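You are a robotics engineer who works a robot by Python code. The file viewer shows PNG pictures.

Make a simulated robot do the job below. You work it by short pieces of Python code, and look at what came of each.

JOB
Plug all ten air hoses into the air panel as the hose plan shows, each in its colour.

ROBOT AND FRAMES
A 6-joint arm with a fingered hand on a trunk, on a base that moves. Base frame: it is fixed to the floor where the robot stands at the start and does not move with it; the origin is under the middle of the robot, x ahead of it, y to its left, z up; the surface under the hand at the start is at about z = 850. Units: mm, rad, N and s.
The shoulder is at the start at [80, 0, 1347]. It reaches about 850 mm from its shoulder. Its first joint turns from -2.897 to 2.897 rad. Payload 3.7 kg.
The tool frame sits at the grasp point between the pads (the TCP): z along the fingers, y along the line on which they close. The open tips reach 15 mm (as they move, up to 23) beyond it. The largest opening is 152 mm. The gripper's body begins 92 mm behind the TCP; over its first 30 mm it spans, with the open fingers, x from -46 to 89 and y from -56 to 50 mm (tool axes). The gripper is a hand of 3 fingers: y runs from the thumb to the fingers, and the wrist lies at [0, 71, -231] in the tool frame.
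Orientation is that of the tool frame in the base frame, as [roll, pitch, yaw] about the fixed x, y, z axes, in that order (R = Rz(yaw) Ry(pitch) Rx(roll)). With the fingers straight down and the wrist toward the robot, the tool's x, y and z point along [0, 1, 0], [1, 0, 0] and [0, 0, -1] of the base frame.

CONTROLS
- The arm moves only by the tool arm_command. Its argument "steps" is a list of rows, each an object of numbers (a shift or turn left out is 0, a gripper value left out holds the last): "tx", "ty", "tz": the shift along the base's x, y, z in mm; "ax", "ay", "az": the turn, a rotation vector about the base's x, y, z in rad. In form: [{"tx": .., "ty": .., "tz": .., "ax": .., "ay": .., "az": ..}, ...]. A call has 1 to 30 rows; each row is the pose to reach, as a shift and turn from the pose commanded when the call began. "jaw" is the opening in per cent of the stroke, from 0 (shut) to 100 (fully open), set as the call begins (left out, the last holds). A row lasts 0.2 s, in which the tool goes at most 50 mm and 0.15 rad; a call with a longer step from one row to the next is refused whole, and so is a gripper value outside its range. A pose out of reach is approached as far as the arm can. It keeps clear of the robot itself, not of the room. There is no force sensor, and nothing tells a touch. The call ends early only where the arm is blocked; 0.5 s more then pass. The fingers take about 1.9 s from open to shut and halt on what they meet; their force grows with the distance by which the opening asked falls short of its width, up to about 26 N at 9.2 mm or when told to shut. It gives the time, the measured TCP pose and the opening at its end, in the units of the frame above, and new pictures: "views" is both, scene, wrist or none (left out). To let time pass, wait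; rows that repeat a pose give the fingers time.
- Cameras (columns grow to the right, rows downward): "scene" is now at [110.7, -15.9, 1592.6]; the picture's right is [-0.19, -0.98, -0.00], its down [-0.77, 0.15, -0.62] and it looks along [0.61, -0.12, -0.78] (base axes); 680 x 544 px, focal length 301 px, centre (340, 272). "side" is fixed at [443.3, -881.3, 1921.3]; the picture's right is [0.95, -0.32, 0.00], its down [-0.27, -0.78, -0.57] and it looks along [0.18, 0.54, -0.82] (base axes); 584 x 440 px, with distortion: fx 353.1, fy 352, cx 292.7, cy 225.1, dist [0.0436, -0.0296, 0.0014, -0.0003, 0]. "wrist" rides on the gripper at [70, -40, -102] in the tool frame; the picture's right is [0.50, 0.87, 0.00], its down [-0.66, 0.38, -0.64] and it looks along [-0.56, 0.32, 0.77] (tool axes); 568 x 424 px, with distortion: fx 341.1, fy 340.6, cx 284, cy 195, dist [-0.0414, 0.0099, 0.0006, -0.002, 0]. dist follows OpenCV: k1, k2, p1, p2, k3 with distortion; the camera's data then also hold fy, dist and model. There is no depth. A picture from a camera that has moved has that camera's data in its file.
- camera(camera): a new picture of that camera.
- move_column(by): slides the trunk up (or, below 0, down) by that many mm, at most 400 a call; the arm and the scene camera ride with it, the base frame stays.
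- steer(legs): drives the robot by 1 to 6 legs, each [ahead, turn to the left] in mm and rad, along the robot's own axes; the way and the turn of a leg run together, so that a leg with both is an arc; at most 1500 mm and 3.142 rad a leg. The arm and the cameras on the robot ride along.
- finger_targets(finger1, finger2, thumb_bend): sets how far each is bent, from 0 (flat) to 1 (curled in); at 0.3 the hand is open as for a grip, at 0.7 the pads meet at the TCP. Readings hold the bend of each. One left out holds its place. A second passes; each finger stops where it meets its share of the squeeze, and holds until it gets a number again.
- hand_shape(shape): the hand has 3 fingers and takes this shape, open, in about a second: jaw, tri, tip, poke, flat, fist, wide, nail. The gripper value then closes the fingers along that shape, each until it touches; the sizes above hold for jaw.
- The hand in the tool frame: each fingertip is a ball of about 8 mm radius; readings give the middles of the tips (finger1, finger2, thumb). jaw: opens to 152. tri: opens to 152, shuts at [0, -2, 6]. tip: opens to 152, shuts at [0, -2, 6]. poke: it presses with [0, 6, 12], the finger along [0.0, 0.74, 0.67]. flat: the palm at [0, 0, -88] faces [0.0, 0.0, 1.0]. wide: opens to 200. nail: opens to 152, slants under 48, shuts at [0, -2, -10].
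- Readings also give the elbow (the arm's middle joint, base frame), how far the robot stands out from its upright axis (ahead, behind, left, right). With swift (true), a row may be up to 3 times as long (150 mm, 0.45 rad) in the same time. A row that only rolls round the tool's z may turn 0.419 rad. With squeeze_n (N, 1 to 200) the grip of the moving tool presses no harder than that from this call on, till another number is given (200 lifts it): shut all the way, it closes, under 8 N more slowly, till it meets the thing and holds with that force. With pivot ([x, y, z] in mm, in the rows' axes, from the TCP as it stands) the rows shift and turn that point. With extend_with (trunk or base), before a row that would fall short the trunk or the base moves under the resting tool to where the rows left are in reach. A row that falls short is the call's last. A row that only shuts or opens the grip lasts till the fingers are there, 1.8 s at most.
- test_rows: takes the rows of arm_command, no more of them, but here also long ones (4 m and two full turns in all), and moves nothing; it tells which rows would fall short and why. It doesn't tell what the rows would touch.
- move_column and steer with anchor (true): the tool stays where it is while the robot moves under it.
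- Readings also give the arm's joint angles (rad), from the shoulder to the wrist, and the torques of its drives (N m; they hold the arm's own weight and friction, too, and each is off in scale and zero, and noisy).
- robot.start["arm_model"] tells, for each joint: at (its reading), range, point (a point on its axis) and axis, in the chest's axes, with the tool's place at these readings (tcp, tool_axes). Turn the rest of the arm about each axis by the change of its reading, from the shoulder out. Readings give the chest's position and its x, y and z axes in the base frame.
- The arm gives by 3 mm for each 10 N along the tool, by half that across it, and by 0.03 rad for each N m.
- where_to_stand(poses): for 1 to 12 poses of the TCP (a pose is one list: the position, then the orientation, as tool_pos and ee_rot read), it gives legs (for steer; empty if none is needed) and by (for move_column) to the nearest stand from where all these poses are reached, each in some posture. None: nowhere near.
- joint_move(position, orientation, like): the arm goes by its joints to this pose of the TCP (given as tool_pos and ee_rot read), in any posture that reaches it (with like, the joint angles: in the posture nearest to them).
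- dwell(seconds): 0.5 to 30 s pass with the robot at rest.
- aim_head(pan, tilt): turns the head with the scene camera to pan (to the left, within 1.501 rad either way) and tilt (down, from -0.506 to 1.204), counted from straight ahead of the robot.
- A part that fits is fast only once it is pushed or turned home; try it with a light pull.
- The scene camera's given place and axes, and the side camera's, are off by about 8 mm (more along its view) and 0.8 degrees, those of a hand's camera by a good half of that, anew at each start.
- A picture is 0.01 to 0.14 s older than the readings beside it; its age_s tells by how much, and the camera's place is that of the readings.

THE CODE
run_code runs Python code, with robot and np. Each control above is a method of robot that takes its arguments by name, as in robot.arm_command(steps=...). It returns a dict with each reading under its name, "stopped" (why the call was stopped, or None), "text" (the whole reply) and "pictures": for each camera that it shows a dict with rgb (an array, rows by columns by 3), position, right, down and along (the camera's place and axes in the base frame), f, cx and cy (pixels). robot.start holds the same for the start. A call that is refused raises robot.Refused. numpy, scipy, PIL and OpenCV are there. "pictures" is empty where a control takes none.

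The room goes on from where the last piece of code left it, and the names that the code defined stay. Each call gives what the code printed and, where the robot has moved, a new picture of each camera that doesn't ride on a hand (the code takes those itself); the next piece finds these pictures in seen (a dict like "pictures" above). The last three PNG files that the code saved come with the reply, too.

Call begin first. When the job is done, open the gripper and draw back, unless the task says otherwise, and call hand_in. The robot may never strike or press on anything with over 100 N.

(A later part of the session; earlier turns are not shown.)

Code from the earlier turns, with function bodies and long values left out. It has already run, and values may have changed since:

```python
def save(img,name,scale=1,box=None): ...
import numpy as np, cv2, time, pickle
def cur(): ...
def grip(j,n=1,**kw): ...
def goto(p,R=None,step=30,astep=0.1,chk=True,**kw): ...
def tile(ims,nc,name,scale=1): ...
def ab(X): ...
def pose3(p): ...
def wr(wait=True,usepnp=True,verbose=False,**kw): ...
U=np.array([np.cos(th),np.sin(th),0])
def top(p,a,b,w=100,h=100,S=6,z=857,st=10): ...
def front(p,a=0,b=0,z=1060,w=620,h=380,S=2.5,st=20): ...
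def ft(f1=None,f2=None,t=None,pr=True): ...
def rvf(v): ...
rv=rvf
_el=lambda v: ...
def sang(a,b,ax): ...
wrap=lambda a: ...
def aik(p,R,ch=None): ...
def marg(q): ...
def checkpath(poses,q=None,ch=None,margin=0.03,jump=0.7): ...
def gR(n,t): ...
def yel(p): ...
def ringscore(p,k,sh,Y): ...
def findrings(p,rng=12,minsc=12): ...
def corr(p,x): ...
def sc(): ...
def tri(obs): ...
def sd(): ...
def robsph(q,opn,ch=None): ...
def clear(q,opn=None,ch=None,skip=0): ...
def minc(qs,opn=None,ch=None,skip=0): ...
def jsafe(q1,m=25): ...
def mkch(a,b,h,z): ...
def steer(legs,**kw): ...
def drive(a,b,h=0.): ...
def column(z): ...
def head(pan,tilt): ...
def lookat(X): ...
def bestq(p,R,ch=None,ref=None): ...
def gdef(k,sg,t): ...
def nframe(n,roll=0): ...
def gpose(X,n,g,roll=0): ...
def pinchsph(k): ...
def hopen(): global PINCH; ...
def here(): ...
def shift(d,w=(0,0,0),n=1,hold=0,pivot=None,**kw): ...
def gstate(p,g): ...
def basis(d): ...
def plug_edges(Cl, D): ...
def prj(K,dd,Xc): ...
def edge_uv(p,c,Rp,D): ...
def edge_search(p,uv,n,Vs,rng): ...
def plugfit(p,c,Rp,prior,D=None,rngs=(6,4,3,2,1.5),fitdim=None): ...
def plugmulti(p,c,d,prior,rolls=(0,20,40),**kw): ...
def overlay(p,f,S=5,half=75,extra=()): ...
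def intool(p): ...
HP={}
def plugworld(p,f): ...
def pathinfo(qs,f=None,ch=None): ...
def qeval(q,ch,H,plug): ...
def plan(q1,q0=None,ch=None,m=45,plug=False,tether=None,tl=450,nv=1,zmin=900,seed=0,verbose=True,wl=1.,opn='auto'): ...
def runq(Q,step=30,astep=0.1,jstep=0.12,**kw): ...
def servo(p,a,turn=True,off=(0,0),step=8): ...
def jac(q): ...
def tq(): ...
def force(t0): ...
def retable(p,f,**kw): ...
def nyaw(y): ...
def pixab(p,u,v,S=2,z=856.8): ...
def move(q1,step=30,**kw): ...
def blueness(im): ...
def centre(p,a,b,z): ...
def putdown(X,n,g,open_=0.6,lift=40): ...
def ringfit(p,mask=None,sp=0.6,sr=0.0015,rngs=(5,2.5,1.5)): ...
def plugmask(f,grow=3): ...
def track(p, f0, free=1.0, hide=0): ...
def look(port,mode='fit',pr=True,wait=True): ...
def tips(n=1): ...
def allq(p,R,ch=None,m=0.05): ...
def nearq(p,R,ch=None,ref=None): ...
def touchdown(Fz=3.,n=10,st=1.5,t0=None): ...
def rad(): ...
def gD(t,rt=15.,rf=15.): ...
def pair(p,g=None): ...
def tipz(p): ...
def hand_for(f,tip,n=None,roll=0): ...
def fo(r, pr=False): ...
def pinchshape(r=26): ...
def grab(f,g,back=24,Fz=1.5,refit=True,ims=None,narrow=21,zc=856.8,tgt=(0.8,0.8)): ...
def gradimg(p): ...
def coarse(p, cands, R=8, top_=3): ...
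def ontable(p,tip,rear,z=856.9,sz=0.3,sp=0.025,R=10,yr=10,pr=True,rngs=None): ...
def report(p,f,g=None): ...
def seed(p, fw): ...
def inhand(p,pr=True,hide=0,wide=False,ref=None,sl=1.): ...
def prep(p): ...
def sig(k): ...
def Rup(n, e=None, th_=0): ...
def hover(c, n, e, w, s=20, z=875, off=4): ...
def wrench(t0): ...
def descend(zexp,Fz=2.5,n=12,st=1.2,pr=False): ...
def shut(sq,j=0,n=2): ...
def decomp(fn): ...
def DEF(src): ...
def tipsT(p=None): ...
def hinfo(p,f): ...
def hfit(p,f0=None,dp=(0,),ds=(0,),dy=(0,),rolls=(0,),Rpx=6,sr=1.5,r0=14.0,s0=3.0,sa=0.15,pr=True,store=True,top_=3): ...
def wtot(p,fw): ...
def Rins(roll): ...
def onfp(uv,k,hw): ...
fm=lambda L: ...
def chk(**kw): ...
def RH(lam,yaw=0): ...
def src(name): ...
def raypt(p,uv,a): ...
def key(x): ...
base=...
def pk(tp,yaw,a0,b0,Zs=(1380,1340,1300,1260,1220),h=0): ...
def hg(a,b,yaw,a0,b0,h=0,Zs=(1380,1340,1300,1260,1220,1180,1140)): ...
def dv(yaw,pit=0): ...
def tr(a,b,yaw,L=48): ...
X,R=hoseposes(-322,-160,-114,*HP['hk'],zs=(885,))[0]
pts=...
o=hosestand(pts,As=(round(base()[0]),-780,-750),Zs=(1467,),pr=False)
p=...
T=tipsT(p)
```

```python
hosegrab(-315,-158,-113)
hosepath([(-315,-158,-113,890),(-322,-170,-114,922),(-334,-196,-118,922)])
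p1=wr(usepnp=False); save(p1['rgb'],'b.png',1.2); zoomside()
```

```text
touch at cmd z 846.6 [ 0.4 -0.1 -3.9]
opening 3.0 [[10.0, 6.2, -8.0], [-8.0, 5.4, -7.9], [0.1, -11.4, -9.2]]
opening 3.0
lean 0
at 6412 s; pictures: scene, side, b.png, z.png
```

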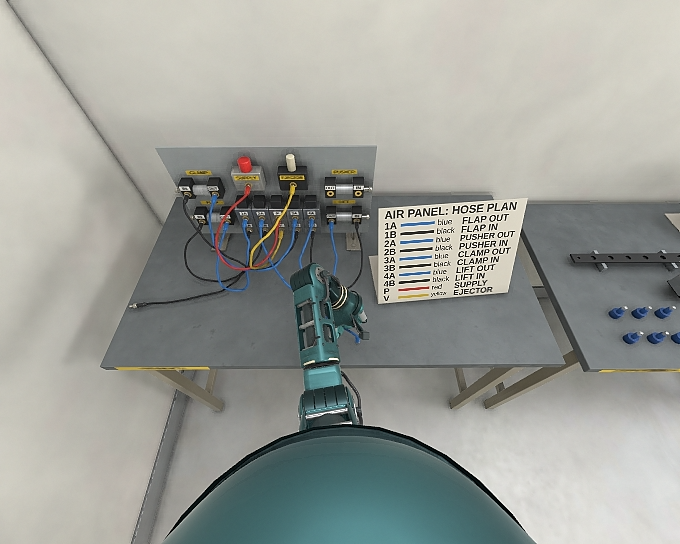

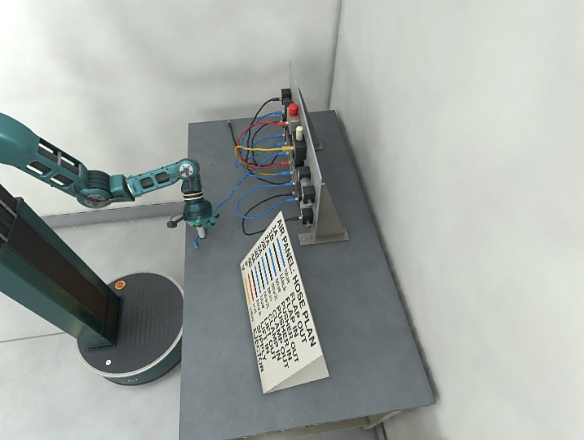

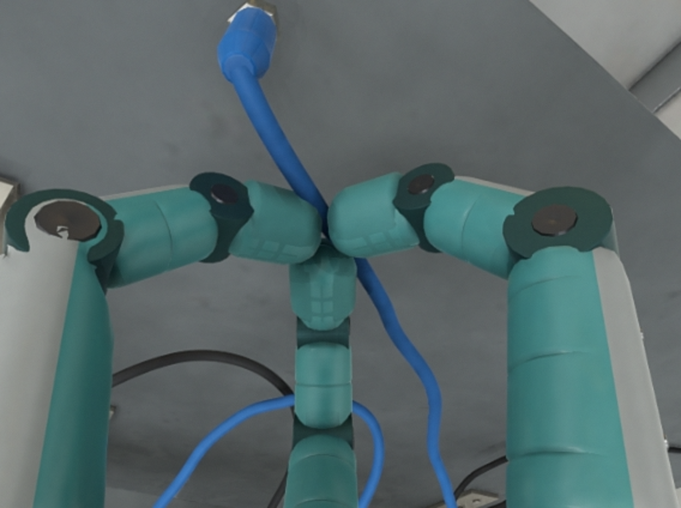

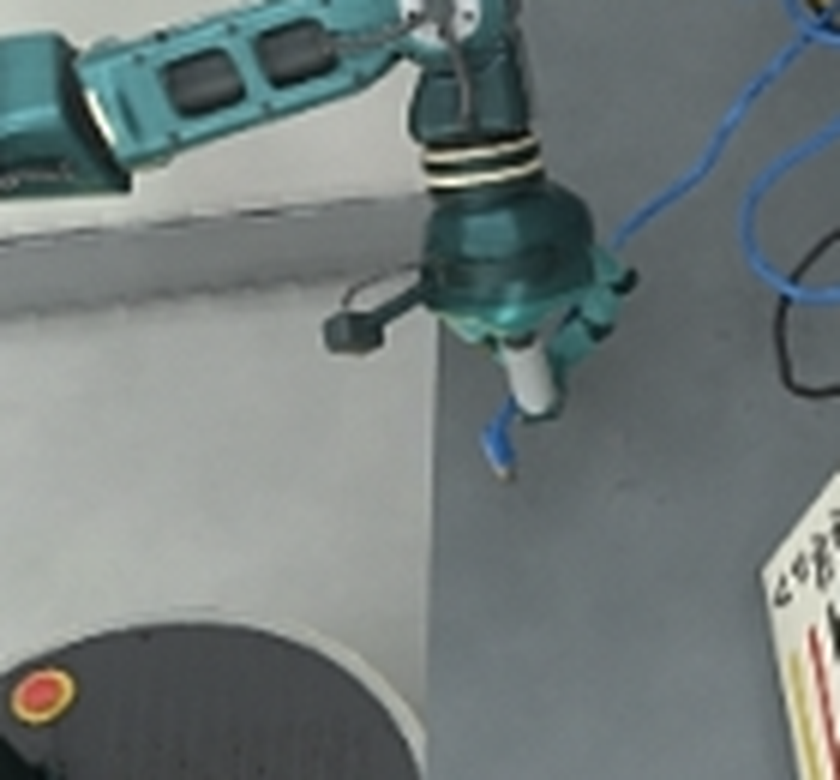

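```python
hosepath([(-330,-190,-116,903),(-318,-166,-116,882),(-312,-154,-116,856)],step=8)
p1=wr(usepnp=False); save(p1['rgb'],'b.png',1.2); zoomside()
```

```text
lean 0
at 6415 s; pictures: scene, side, b.png, z.png
```

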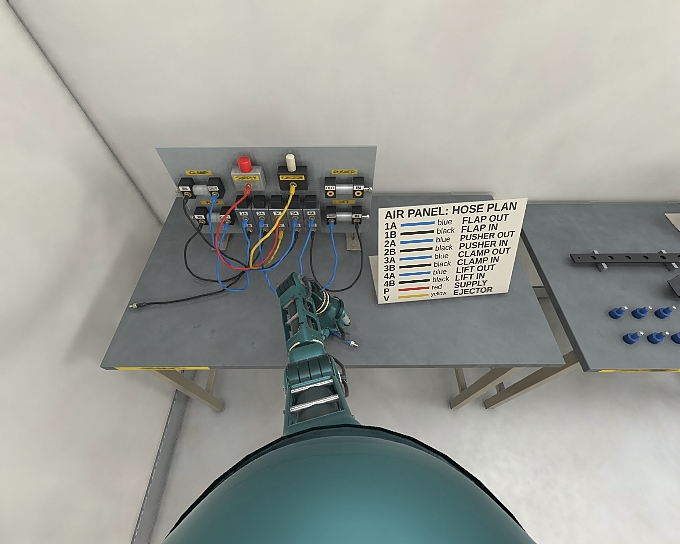

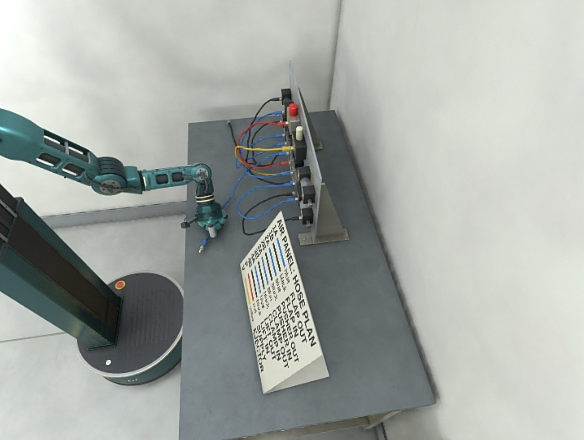

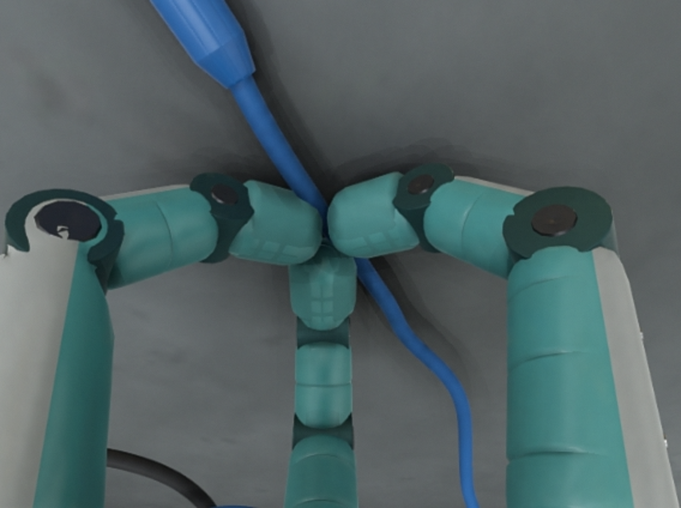

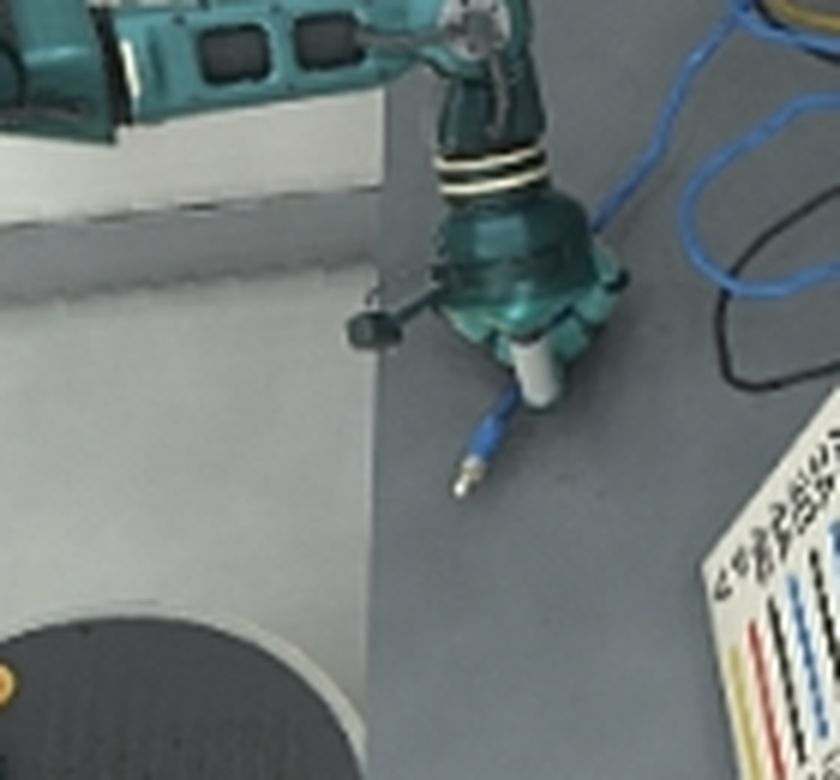

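```python
hosedrop()
save(top(sc(),-350,-220,220,160,4,z=856,st=10),'a.png',1)
```

```text
at 6419 s; pictures: scene, side, a.png
```

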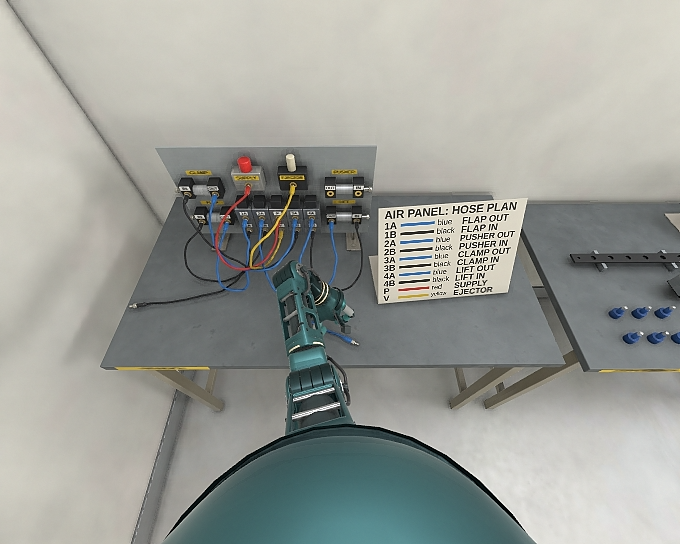

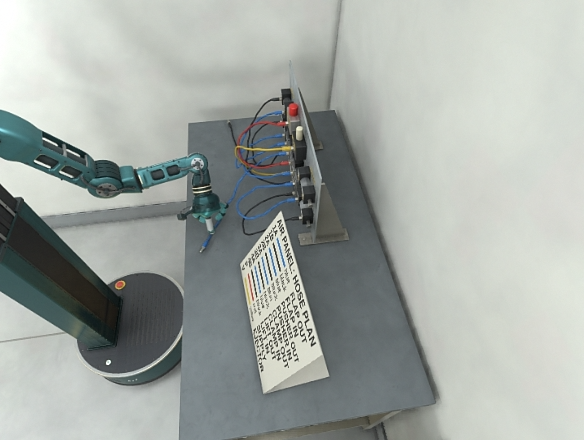

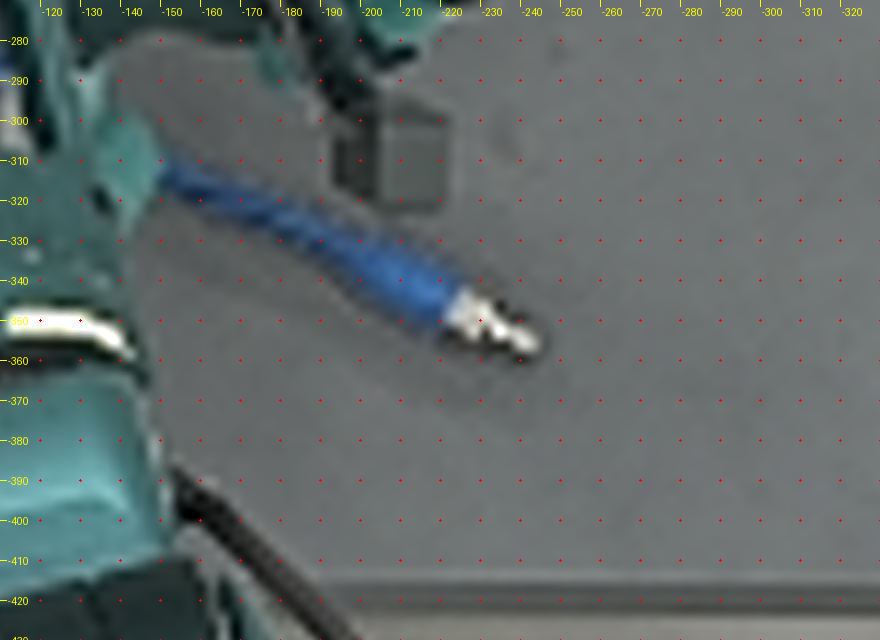

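```python
tip,rear=(-356,-246),(-333,-199)
with loops(): p,fw=gohover(tip,rear,'B')
save(p['rgb'],'a.png',1.2)
if fw['score']>0.5:
    p,f=dopick(fw,s=24); HP['f']=f; pins(p); save(p['rgb'],'b.png',1.3)
```

```text
plan ok True min clr 38 len 196 zmax 967 
table plug c [-352.6 -232.8  857.2] yaw -119.9 pitch 0.3 score 0.72 n 68 [0.85, 0.72, 0.62, 0.78]
touch at cmd z 847.3 [ 0.4 -0.1 -2.6]
tcp z 848.7
opening 19.7 [[14.1, 8.9, -10.7], [-14.8, 8.6, -11.1], [0.0, -17.5, -11.2]]
opening 14.2 [[15.1, 7.9, -9.8], [-10.1, 6.1, -12.5], [0.2, -14.2, -10.8]]
opening 10.8 [[15.4, 8.8, -10.2], [-7.4, 5.2, -12.1], [-0.1, -9.1, -12.8]]
hand: pivot 4.5 side 4.4 s 24.2 out -0.1 offw 4.2 | tips s [22.9 16.8 32.8] r [ 9.8 11.4 10.9] score 0.73 n 50 [0.83, 0.65, 0.64, 0.98]
pinch s 19.8
at 6439 s; pictures: scene, side, a.png, b.png
```

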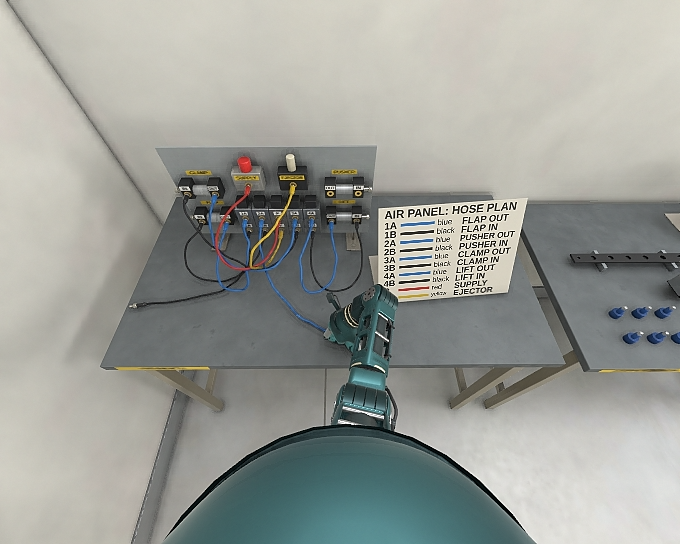

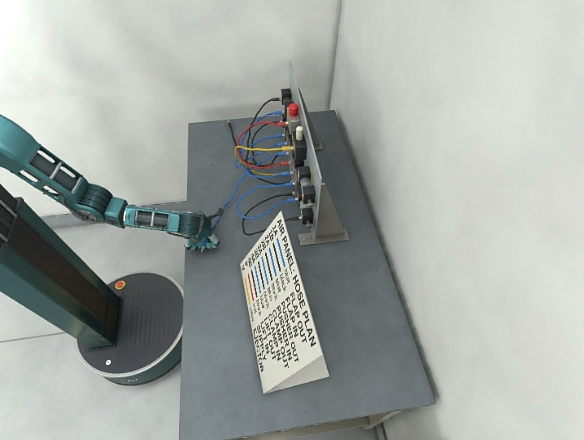

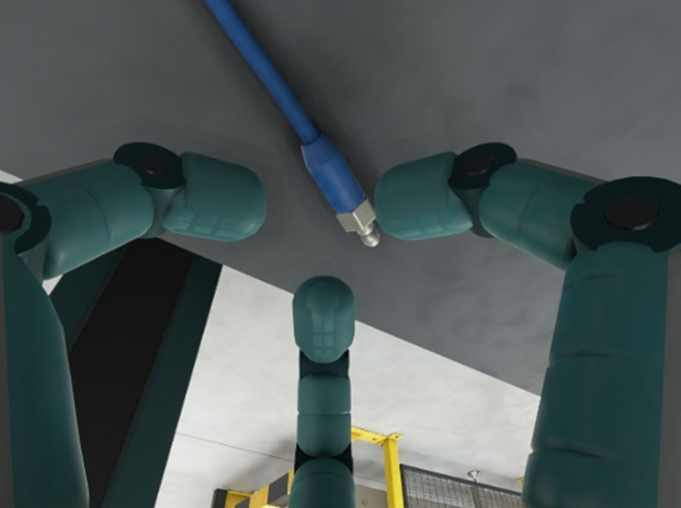

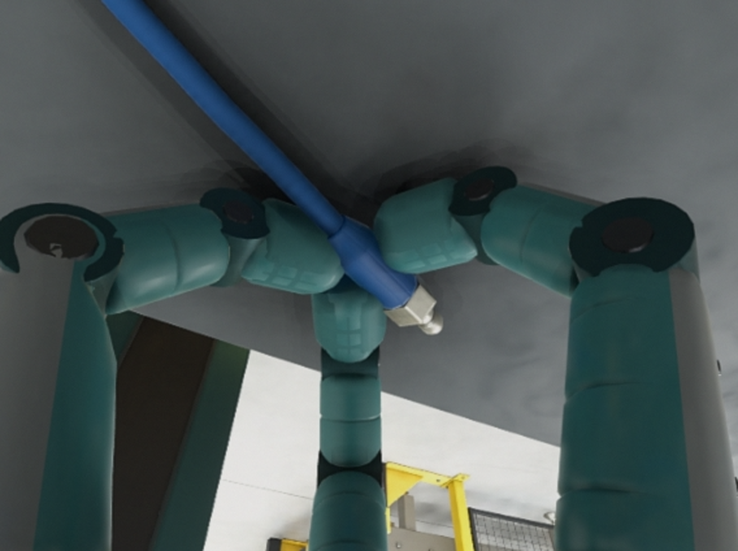

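```python
p,f=regrip(2.5); pins(p); save(p['rgb'],'b.png',1.3); print(cur()[0])
```

```text
touch at cmd z 846.1 [ 0.   0.2 -4.1]
opening 13.4 [[15.1, 9.3, -10.1], [-15.9, 8.1, -9.9], [1.0, -11.5, -10.5]]
opening 6.7 [[14.1, 8.4, -10.3], [-11.1, 5.9, -12.1], [0.0, -6.7, -11.3]]
opening 3.3 [[12.6, 7.2, -10.6], [-9.4, 4.8, -11.6], [-0.4, -4.8, -11.2]]
hand: pivot 8.5 side 5.0 s 33.7 out -1.8 offw 6.0 | tips s [34.2 27.3 39.6] r [ 7.1 14.4 10.6] score 0.70 n 52 [0.85, 0.58, 0.7, 0.0]
pinch s 30.8
[ 369.5 -149.6  855. ]
at 6452 s; pictures: scene, side, b.png
```

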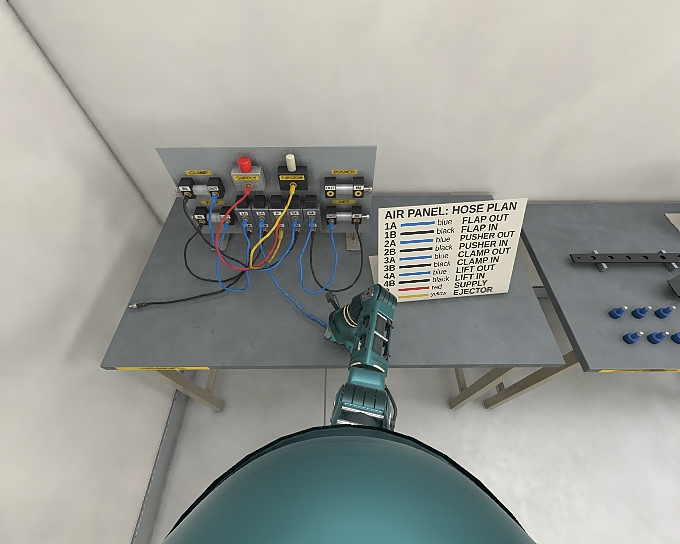

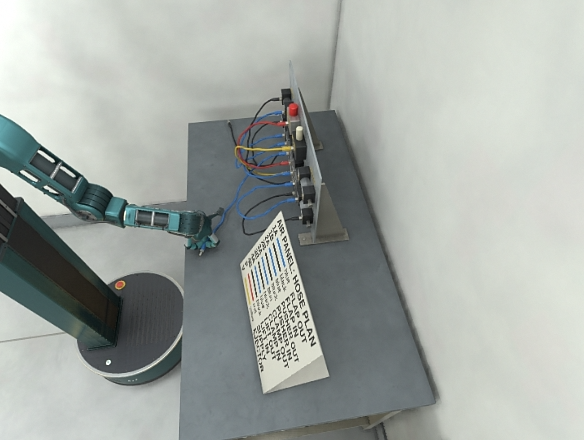

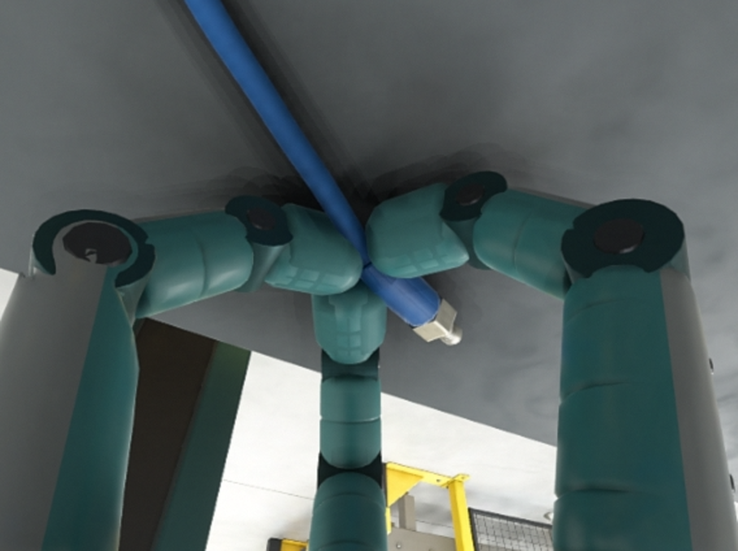

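```python
DEF('''
def repick(s=25):
    f=HP['f']; X,R=cur(); c=X+R@f['c']; d=R@f['d']; d[2]=0; d/=np.linalg.norm(d)
    shift((0,0,-6),n=2,hold=2); grip(24); upd(robot.dwell(seconds=0.7)); shift((0,0,30),n=3,hold=2)
    p=wr(usepnp=False); fw=ontable(p,ab(c+14*d)[:2],ab(c-38*d)[:2]); save(p['rgb'],'a.png',1.0)
    if fw['score']>0.5:
        p,f=dopick(fw,s=s); HP['f']=f; pins(p); save(p['rgb'],'b.png',1.3)
    return fw
''')
fw=repick(25)
```

```text
table plug c [-364.2 -242.3  857.1] yaw -123.1 pitch -1.0 score 0.53 n 70 [0.75, 0.53, 0.41, 0.48]
touch at cmd z 846.1 [ 0.5 -0.1 -4.1]
tcp z 848.4
opening 17.4 [[15.9, 9.4, -10.6], [-14.5, 9.4, -9.8], [-0.2, -15.1, -9.7]]
opening 12.7 [[14.5, 7.8, -9.7], [-9.8, 5.9, -10.6], [0.0, -11.8, -11.9]]
opening 9.9 [[15.4, 8.9, -9.5], [-8.9, 5.3, -12.3], [0.5, -9.7, -12.2]]
hand: pivot -1.9 side 5.1 s 26.6 out -0.9 offw 4.8 | tips s [25.4 18.3 35.9] r [10.5 13.4 11.2] score 0.68 n 50 [0.82, 0.44, 0.82, 0.99]
pinch s 21.9
at 6467 s; pictures: scene, side, a.png, b.png
```

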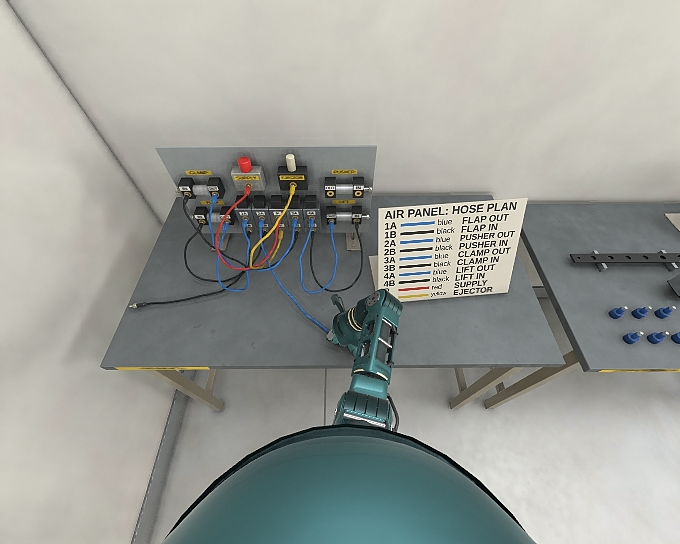

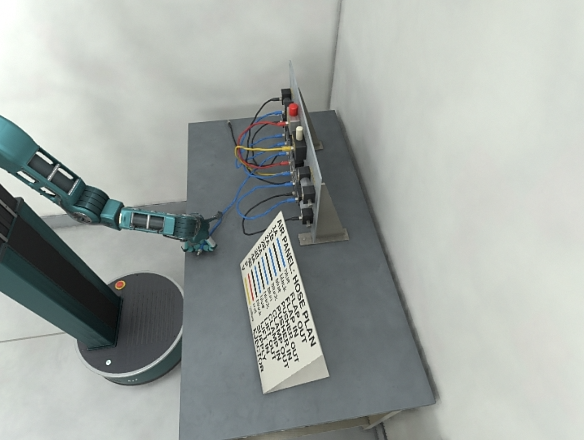

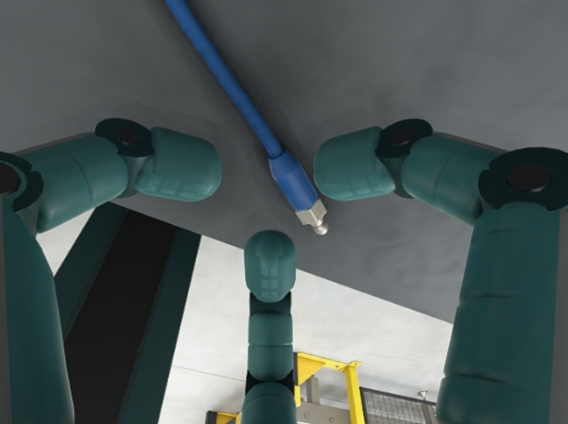

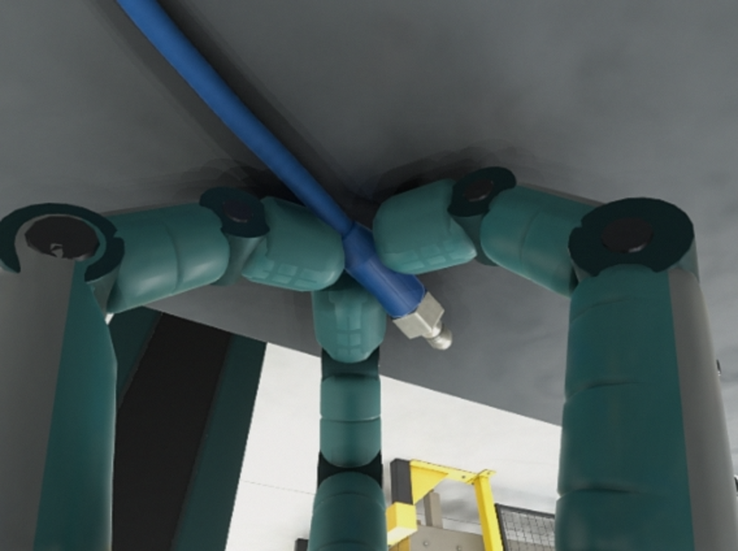

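```python
roll=-8
Rp=rv(U*np.radians(roll))@RH(57,0)
w=[((-350,-222,900),dv(-118,0)),((-335,-215,975),dv(-95,10)),((-290,-212,1055),dv(-65,15)),((-215,-200,1112),dv(-30,10)),((-122,-180,1130),dv(0,0))]
with loops(): ps=plugplan(w,dev=(0,15,30),cm=10,last=Rp)
if ps:
    r=via(ps,go=False); print(r[0]); 
    with loops(): print(minc(r[1][5:],12))
```

```text
[-350. -222.  900.] dev 15 q [ 0.35  0.13  1.52  0.79 -1.74  1.04] qm 0.27 z-axis [ 0.31  0.08 -0.95]
[-335. -215.  975.] dev 15 q [ 0.35 -0.    1.88  0.8  -1.74  0.86] qm 0.27 z-axis [ 0.6   0.05 -0.8 ]
[-290. -212. 1055.] dev 15 q [ 0.36  0.05  1.99  0.79 -1.79  0.47] qm 0.21 z-axis [ 0.82  0.13 -0.55]
[-215. -200. 1112.] dev 30 q [ 0.39  0.28  1.71  0.86 -1.78 -0.17] qm 0.23 z-axis [ 0.86  0.45 -0.26]
[-122. -180. 1130.] dev 0 q [-0.09  0.58  1.56 -0.16 -1.85 -0.01] qm 0.15 z-axis [ 0.84 -0.08 -0.54]
True
(np.float64(44.608717193317986), 'yel')
at 6467 s; pictures: none, as the robot has not moved
```

```python
via(ps[:3],step=11,astep=0.06)
p,f=hchk(); pins(p); save(p['rgb'],'b.png',1.2); zoomside()
```

```text
hand: pivot -4.2 side 6.6 s 28.6 out 0.6 offw 4.0 | tips s [26.9 21.1 37.8] r [10.9 12.6 10.7] score 0.54 n 50 [0.53, 0.48, 0.62, 0.82]
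pinch s 24.0
at 6472 s; pictures: scene, side, b.png, z.png
```

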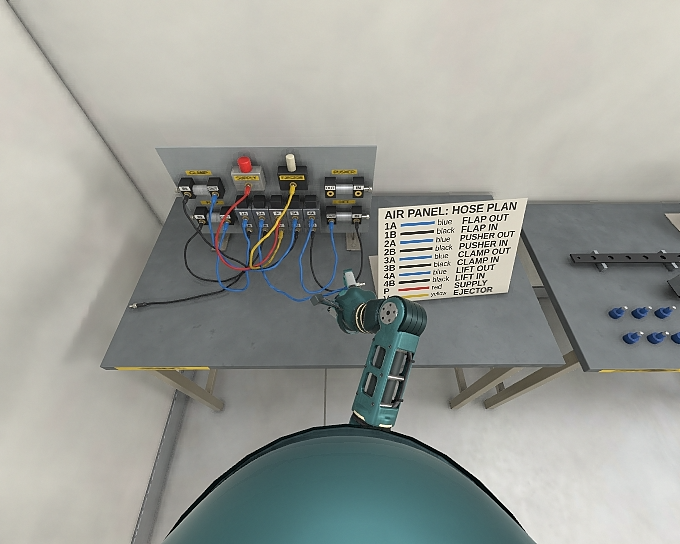

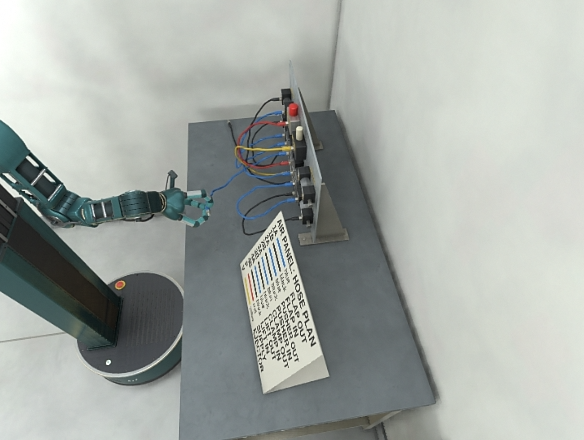

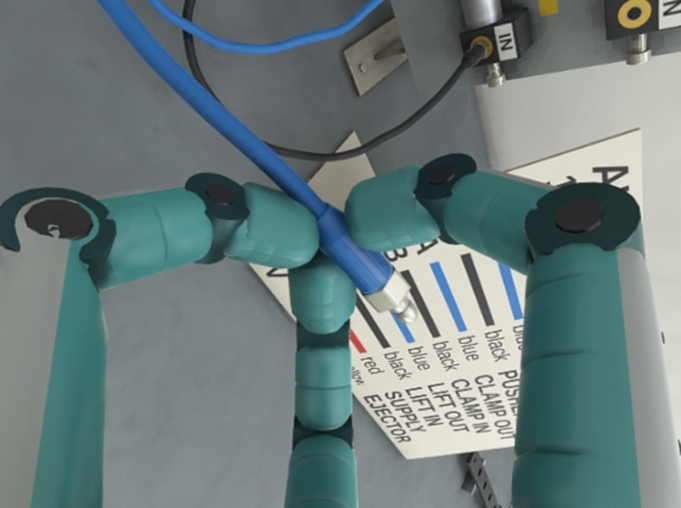

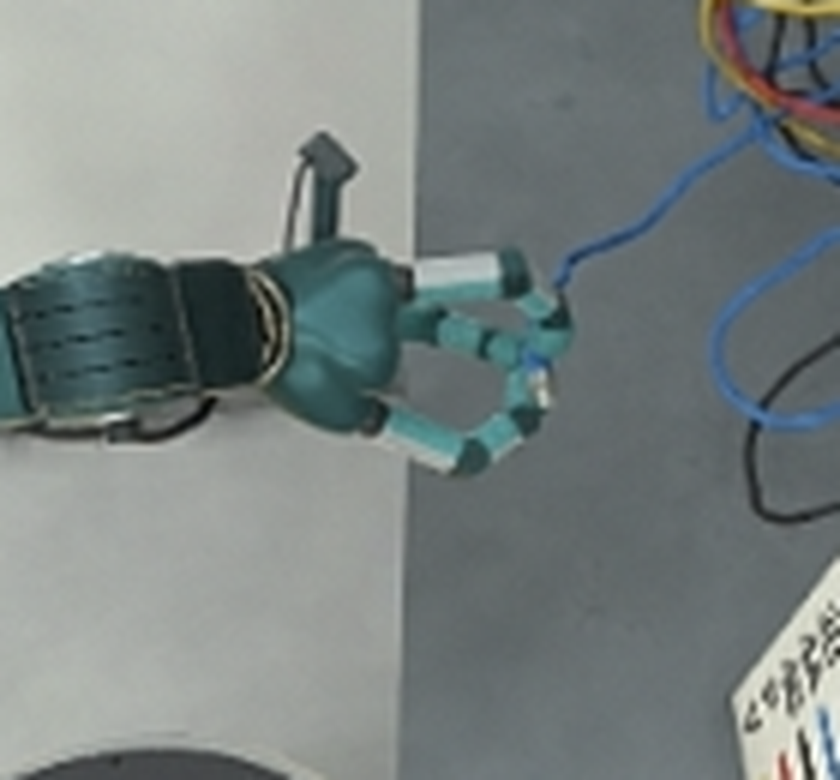

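```python
via(ps[3:],step=10,astep=0.05)
p,f=hchk(); pins(p); save(p['rgb'],'b.png',1.2); zoomside()
```

```text
hand: pivot -6.5 side 5.8 s 30.6 out 3.1 offw 2.9 | tips s [29.4 23.3 39.3] r [11.9 11.8 10.7] score 0.53 n 52 [0.46, 0.33, 0.86, 0.89]
pinch s 26.3
at 6482 s; pictures: scene, side, b.png, z.png
```

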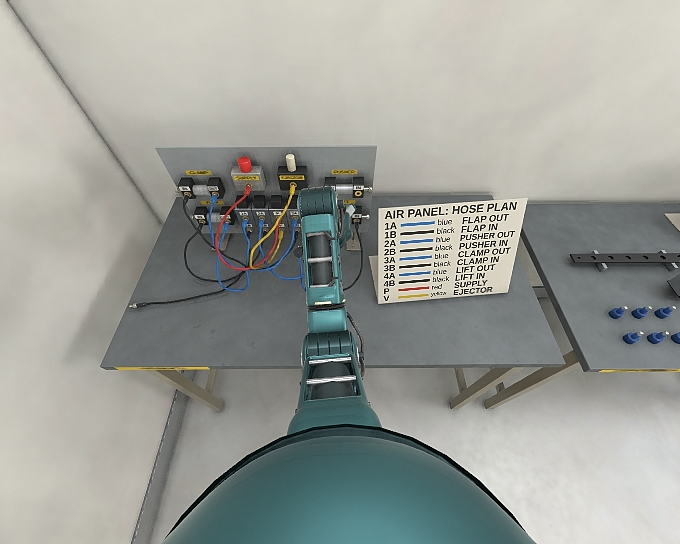

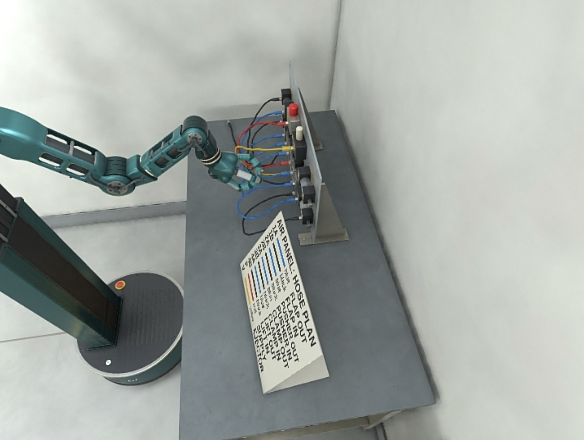

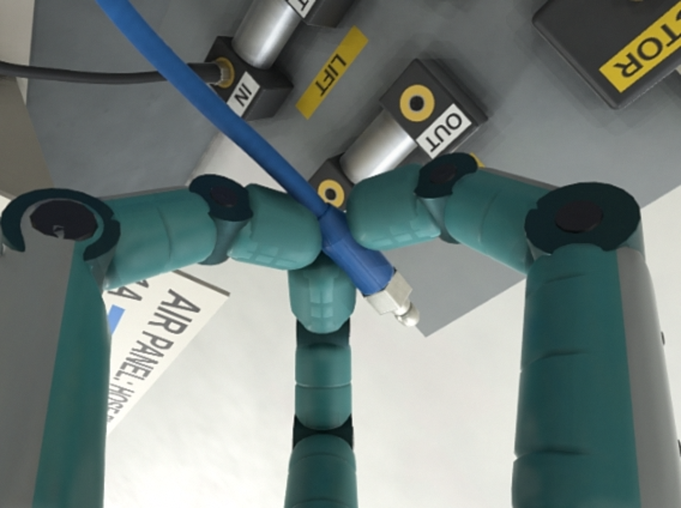

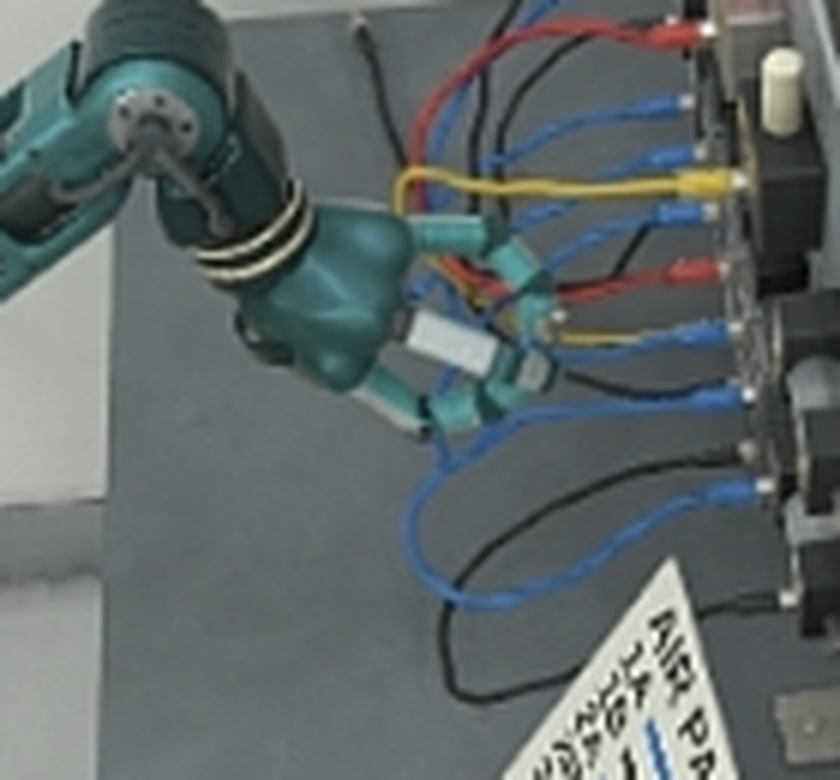

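```python
toa(-780,True)
p,f=topinch(t=0.42); HP['f']=f; save(p['rgb'],'b.png',1.2); save(f['ov'],'a.png',1.2)
o=beststand('PO',(-20,-10,0),lam0s=(40,42,44),As=range(-800,-745,5))
```

```text
opening 7.7 [[15.8, 9.1, -8.4], [-7.6, 3.8, -11.9], [0.3, -9.1, -12.1]]
{'thumb_bend': 0.42} bend [0.71, 0.74, 0.38] tips [[15.7, 8.1, -8.0], [-9.0, 5.4, -10.4], [-0.4, -53.2, 2.0]] open 49.0
pinch: phi -4.3 side -10.6 s 24.9 out 1.1 ox -0.1 gap 25.0 score 0.61
[(0.13, -765, 0, 44), (0.13, -765, -10, 44), (0.12, -760, 0, 44), (0.12, -760, 0, 42), (0.12, -760, 0, 40), (0.12, -760, -10, 44), (0.12, -760, -10, 42), (0.12, -760, -20, 44)]
at 6488 s; pictures: scene, side, b.png, a.png
```

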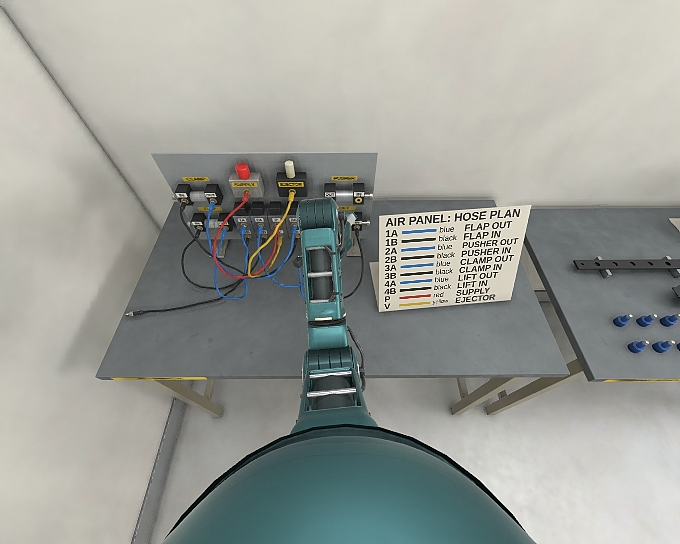

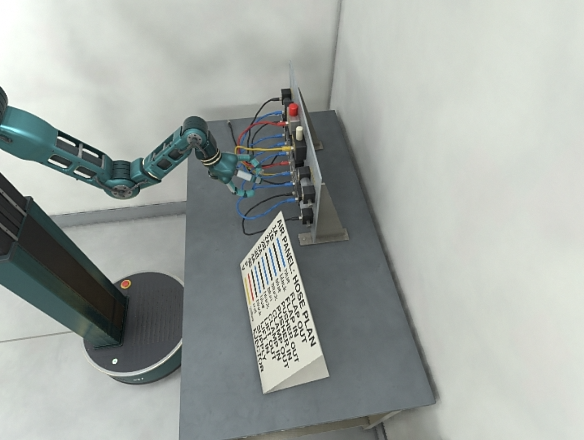

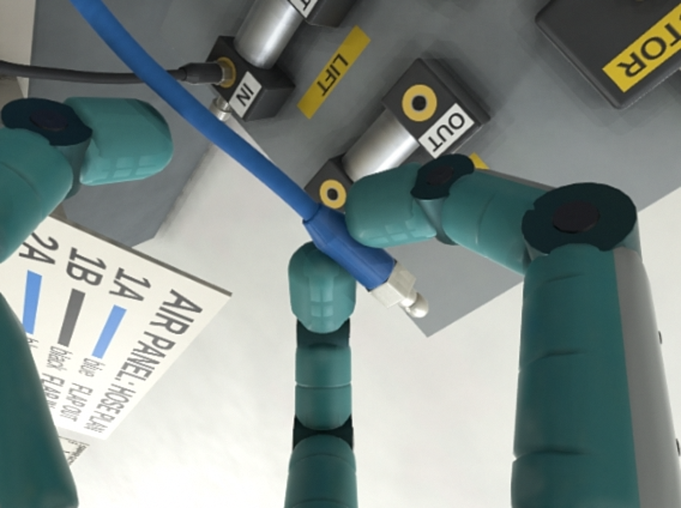

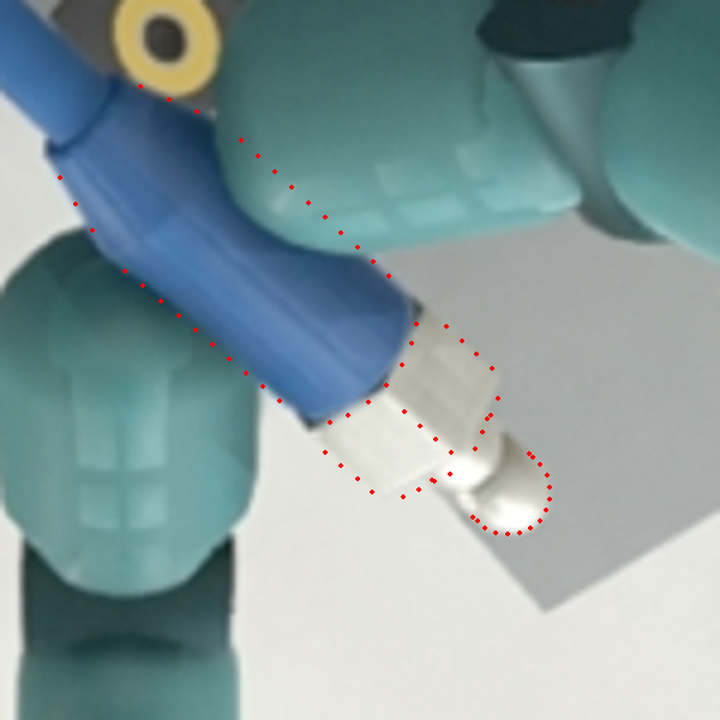

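```python
ft(t=0.3); toa(-761,True); print(base())
ok=enter('PO',-3,lam0=40,lam1=60,pinch=False); print(ok)
```

```text
{'thumb_bend': 0.3} bend [0.71, 0.74, 0.31] tips [[15.7, 8.1, -8.0], [-9.0, 5.4, -10.4], [-0.1, -74.1, 7.7]] open 70.4
(np.float64(-762.2815116300596), np.float64(-192.40528519524938), np.float64(-0.004406661318896443), np.float64(1466.4))
pinch: phi -4.2 side -10.6 s 24.7 out 0.9 ox -0.1 gap 25.0 score 0.65
ent yaw 5.0 handa -3.7 plugs (np.float64(33.0), 'LO', 'f2.0') qm 0.13 {}
fin yaw 3.0 handa -11.6 plugs (np.float64(21.6), 'LO', 'f2.0') qm 0.45 {}
  ball [-9.1  0.1  0.9] yaw -4.4 pitch 42.9 phi -3.5 score 0.72 rings 124
  ball [-5.4  0.1  0.1] yaw -4.4 pitch 42.8 phi -3.5 score 0.74 rings 126
  feed [-3.   0.3  0.1] F [ 0.  -0.1 -0.3] phi -3.0 sd -10.2
  feed [-1.9  0.2 -0.2] F [-0.1 -0.   0.3] phi -3.0 sd -10.2
  feed [ 0.3 -0.3  0.1] F [-0.1 -0.   0.7] phi -2.1 sd -11.3
  feed [ 0.4 -0.4  0.2] F [ 1.8 -0.1  1.3] phi -2.6 sd -11.5
  feed [ 0.6 -0.4  0.2] F [ 3.2 -0.2  2.2] phi -4.7 sd -11.5
in True
True
at 6504 s; pictures: scene, side, b.png, a.png
```

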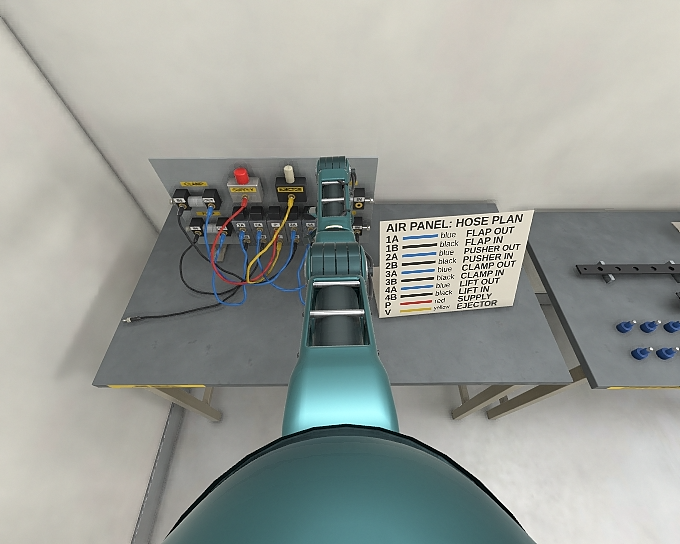

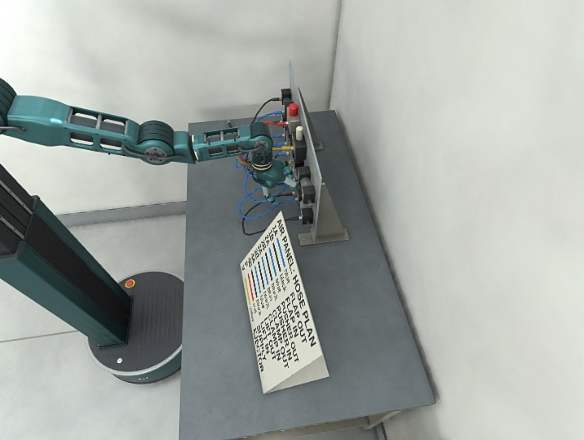

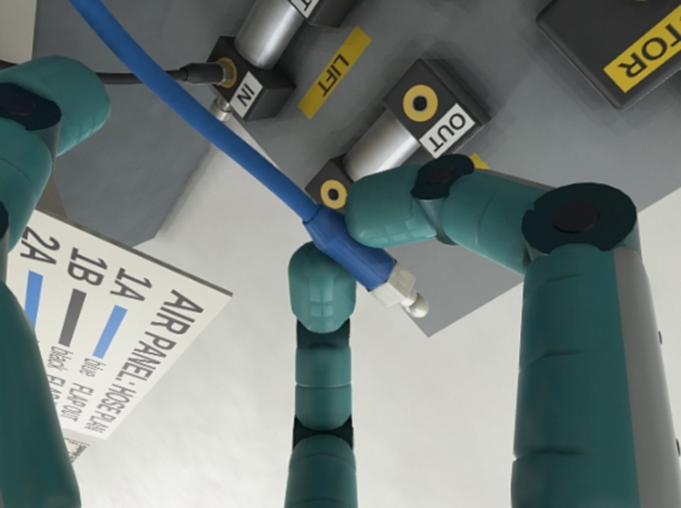

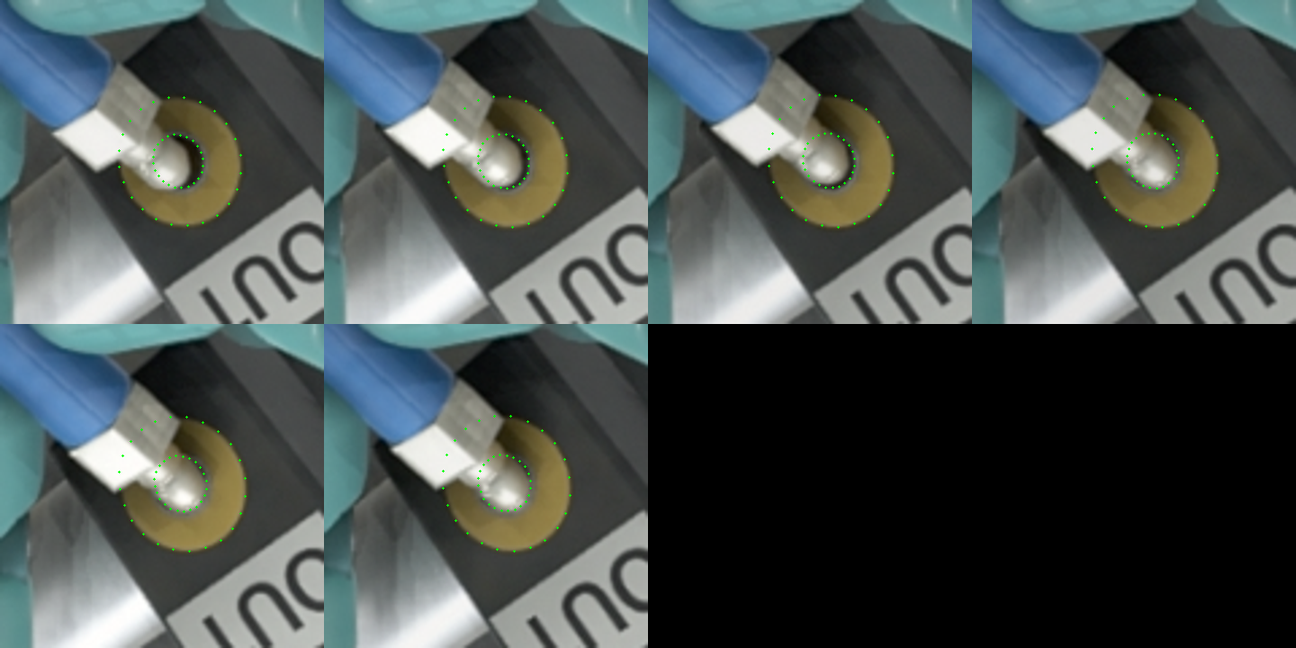

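```python
ims=arc(over=1.0,n=11,Ft=5.5)
p=pstat('PO',HP['E']['tb'],3); tile(ims[-7:]+[p['w']],4,'c.png',0.8); save(p['w'],'d.png',1.7)
```

```text
arc [-24.3   2.5 -22.5] |33.2| th 46 F [ 2.6 -0.1  3.8] Fa 4.5 Fp 0.7 gap 24.7
  arc [-25.7   2.4 -20.6] |33.1| th 43 F [3.3 0.1 4.8] Fa 5.7 Fp 1.3 gap 24.7
  arc [-26.9   1.9 -18.8] |32.8| th 39 F [3.2 0.2 4.9] Fa 5.6 Fp 1.8 gap 24.7
  arc [-28.3   1.6 -16.6] |32.9| th 35 F [ 3.3 -0.1  4.7] Fa 5.3 Fp 2.0 gap 24.7
  arc [-29.6   1.3 -13.9] |32.7| th 30 F [ 3.8 -0.1  4.6] Fa 5.6 Fp 2.1 gap 24.7
  arc [-30.2   1.2 -12.3] |32.6| th 27 F [3.9 0.  4.3] Fa 5.4 Fp 2.1 gap 24.7
  arc [-31.    0.4  -9.1] |32.3| th 21 F [ 4.2 -0.3  4.4] Fa 5.5 Fp 2.5 gap 24.4
  arc [-32.3   0.3  -7.2] |33.1| th 18 F [ 4.  -0.3  4.2] Fa 5.1 Fp 2.8 gap 24.4
  arc [-32.5  -0.3  -5.3] |33.0| th 14 F [ 5.4 -0.6  4.2] Fa 6.3 Fp 2.8 gap 24.4
  arc [-30.6  -0.2  -1.6] |30.6| th 9 F [ 2.3 -0.8  4.1] Fa 2.9 Fp 3.8 gap 25.0
  arc [-29.2  -0.1   0.4] |29.2| th 5 F [ 5.1 -1.2  3.8] Fa 5.4 Fp 3.5 gap 24.4
pinch [-29.2  -0.1   0.4] dep 8.5 F [ 4.9 -1.2  4. ] gap 24.4
at 6519 s; pictures: scene, side, c.png, d.png
```

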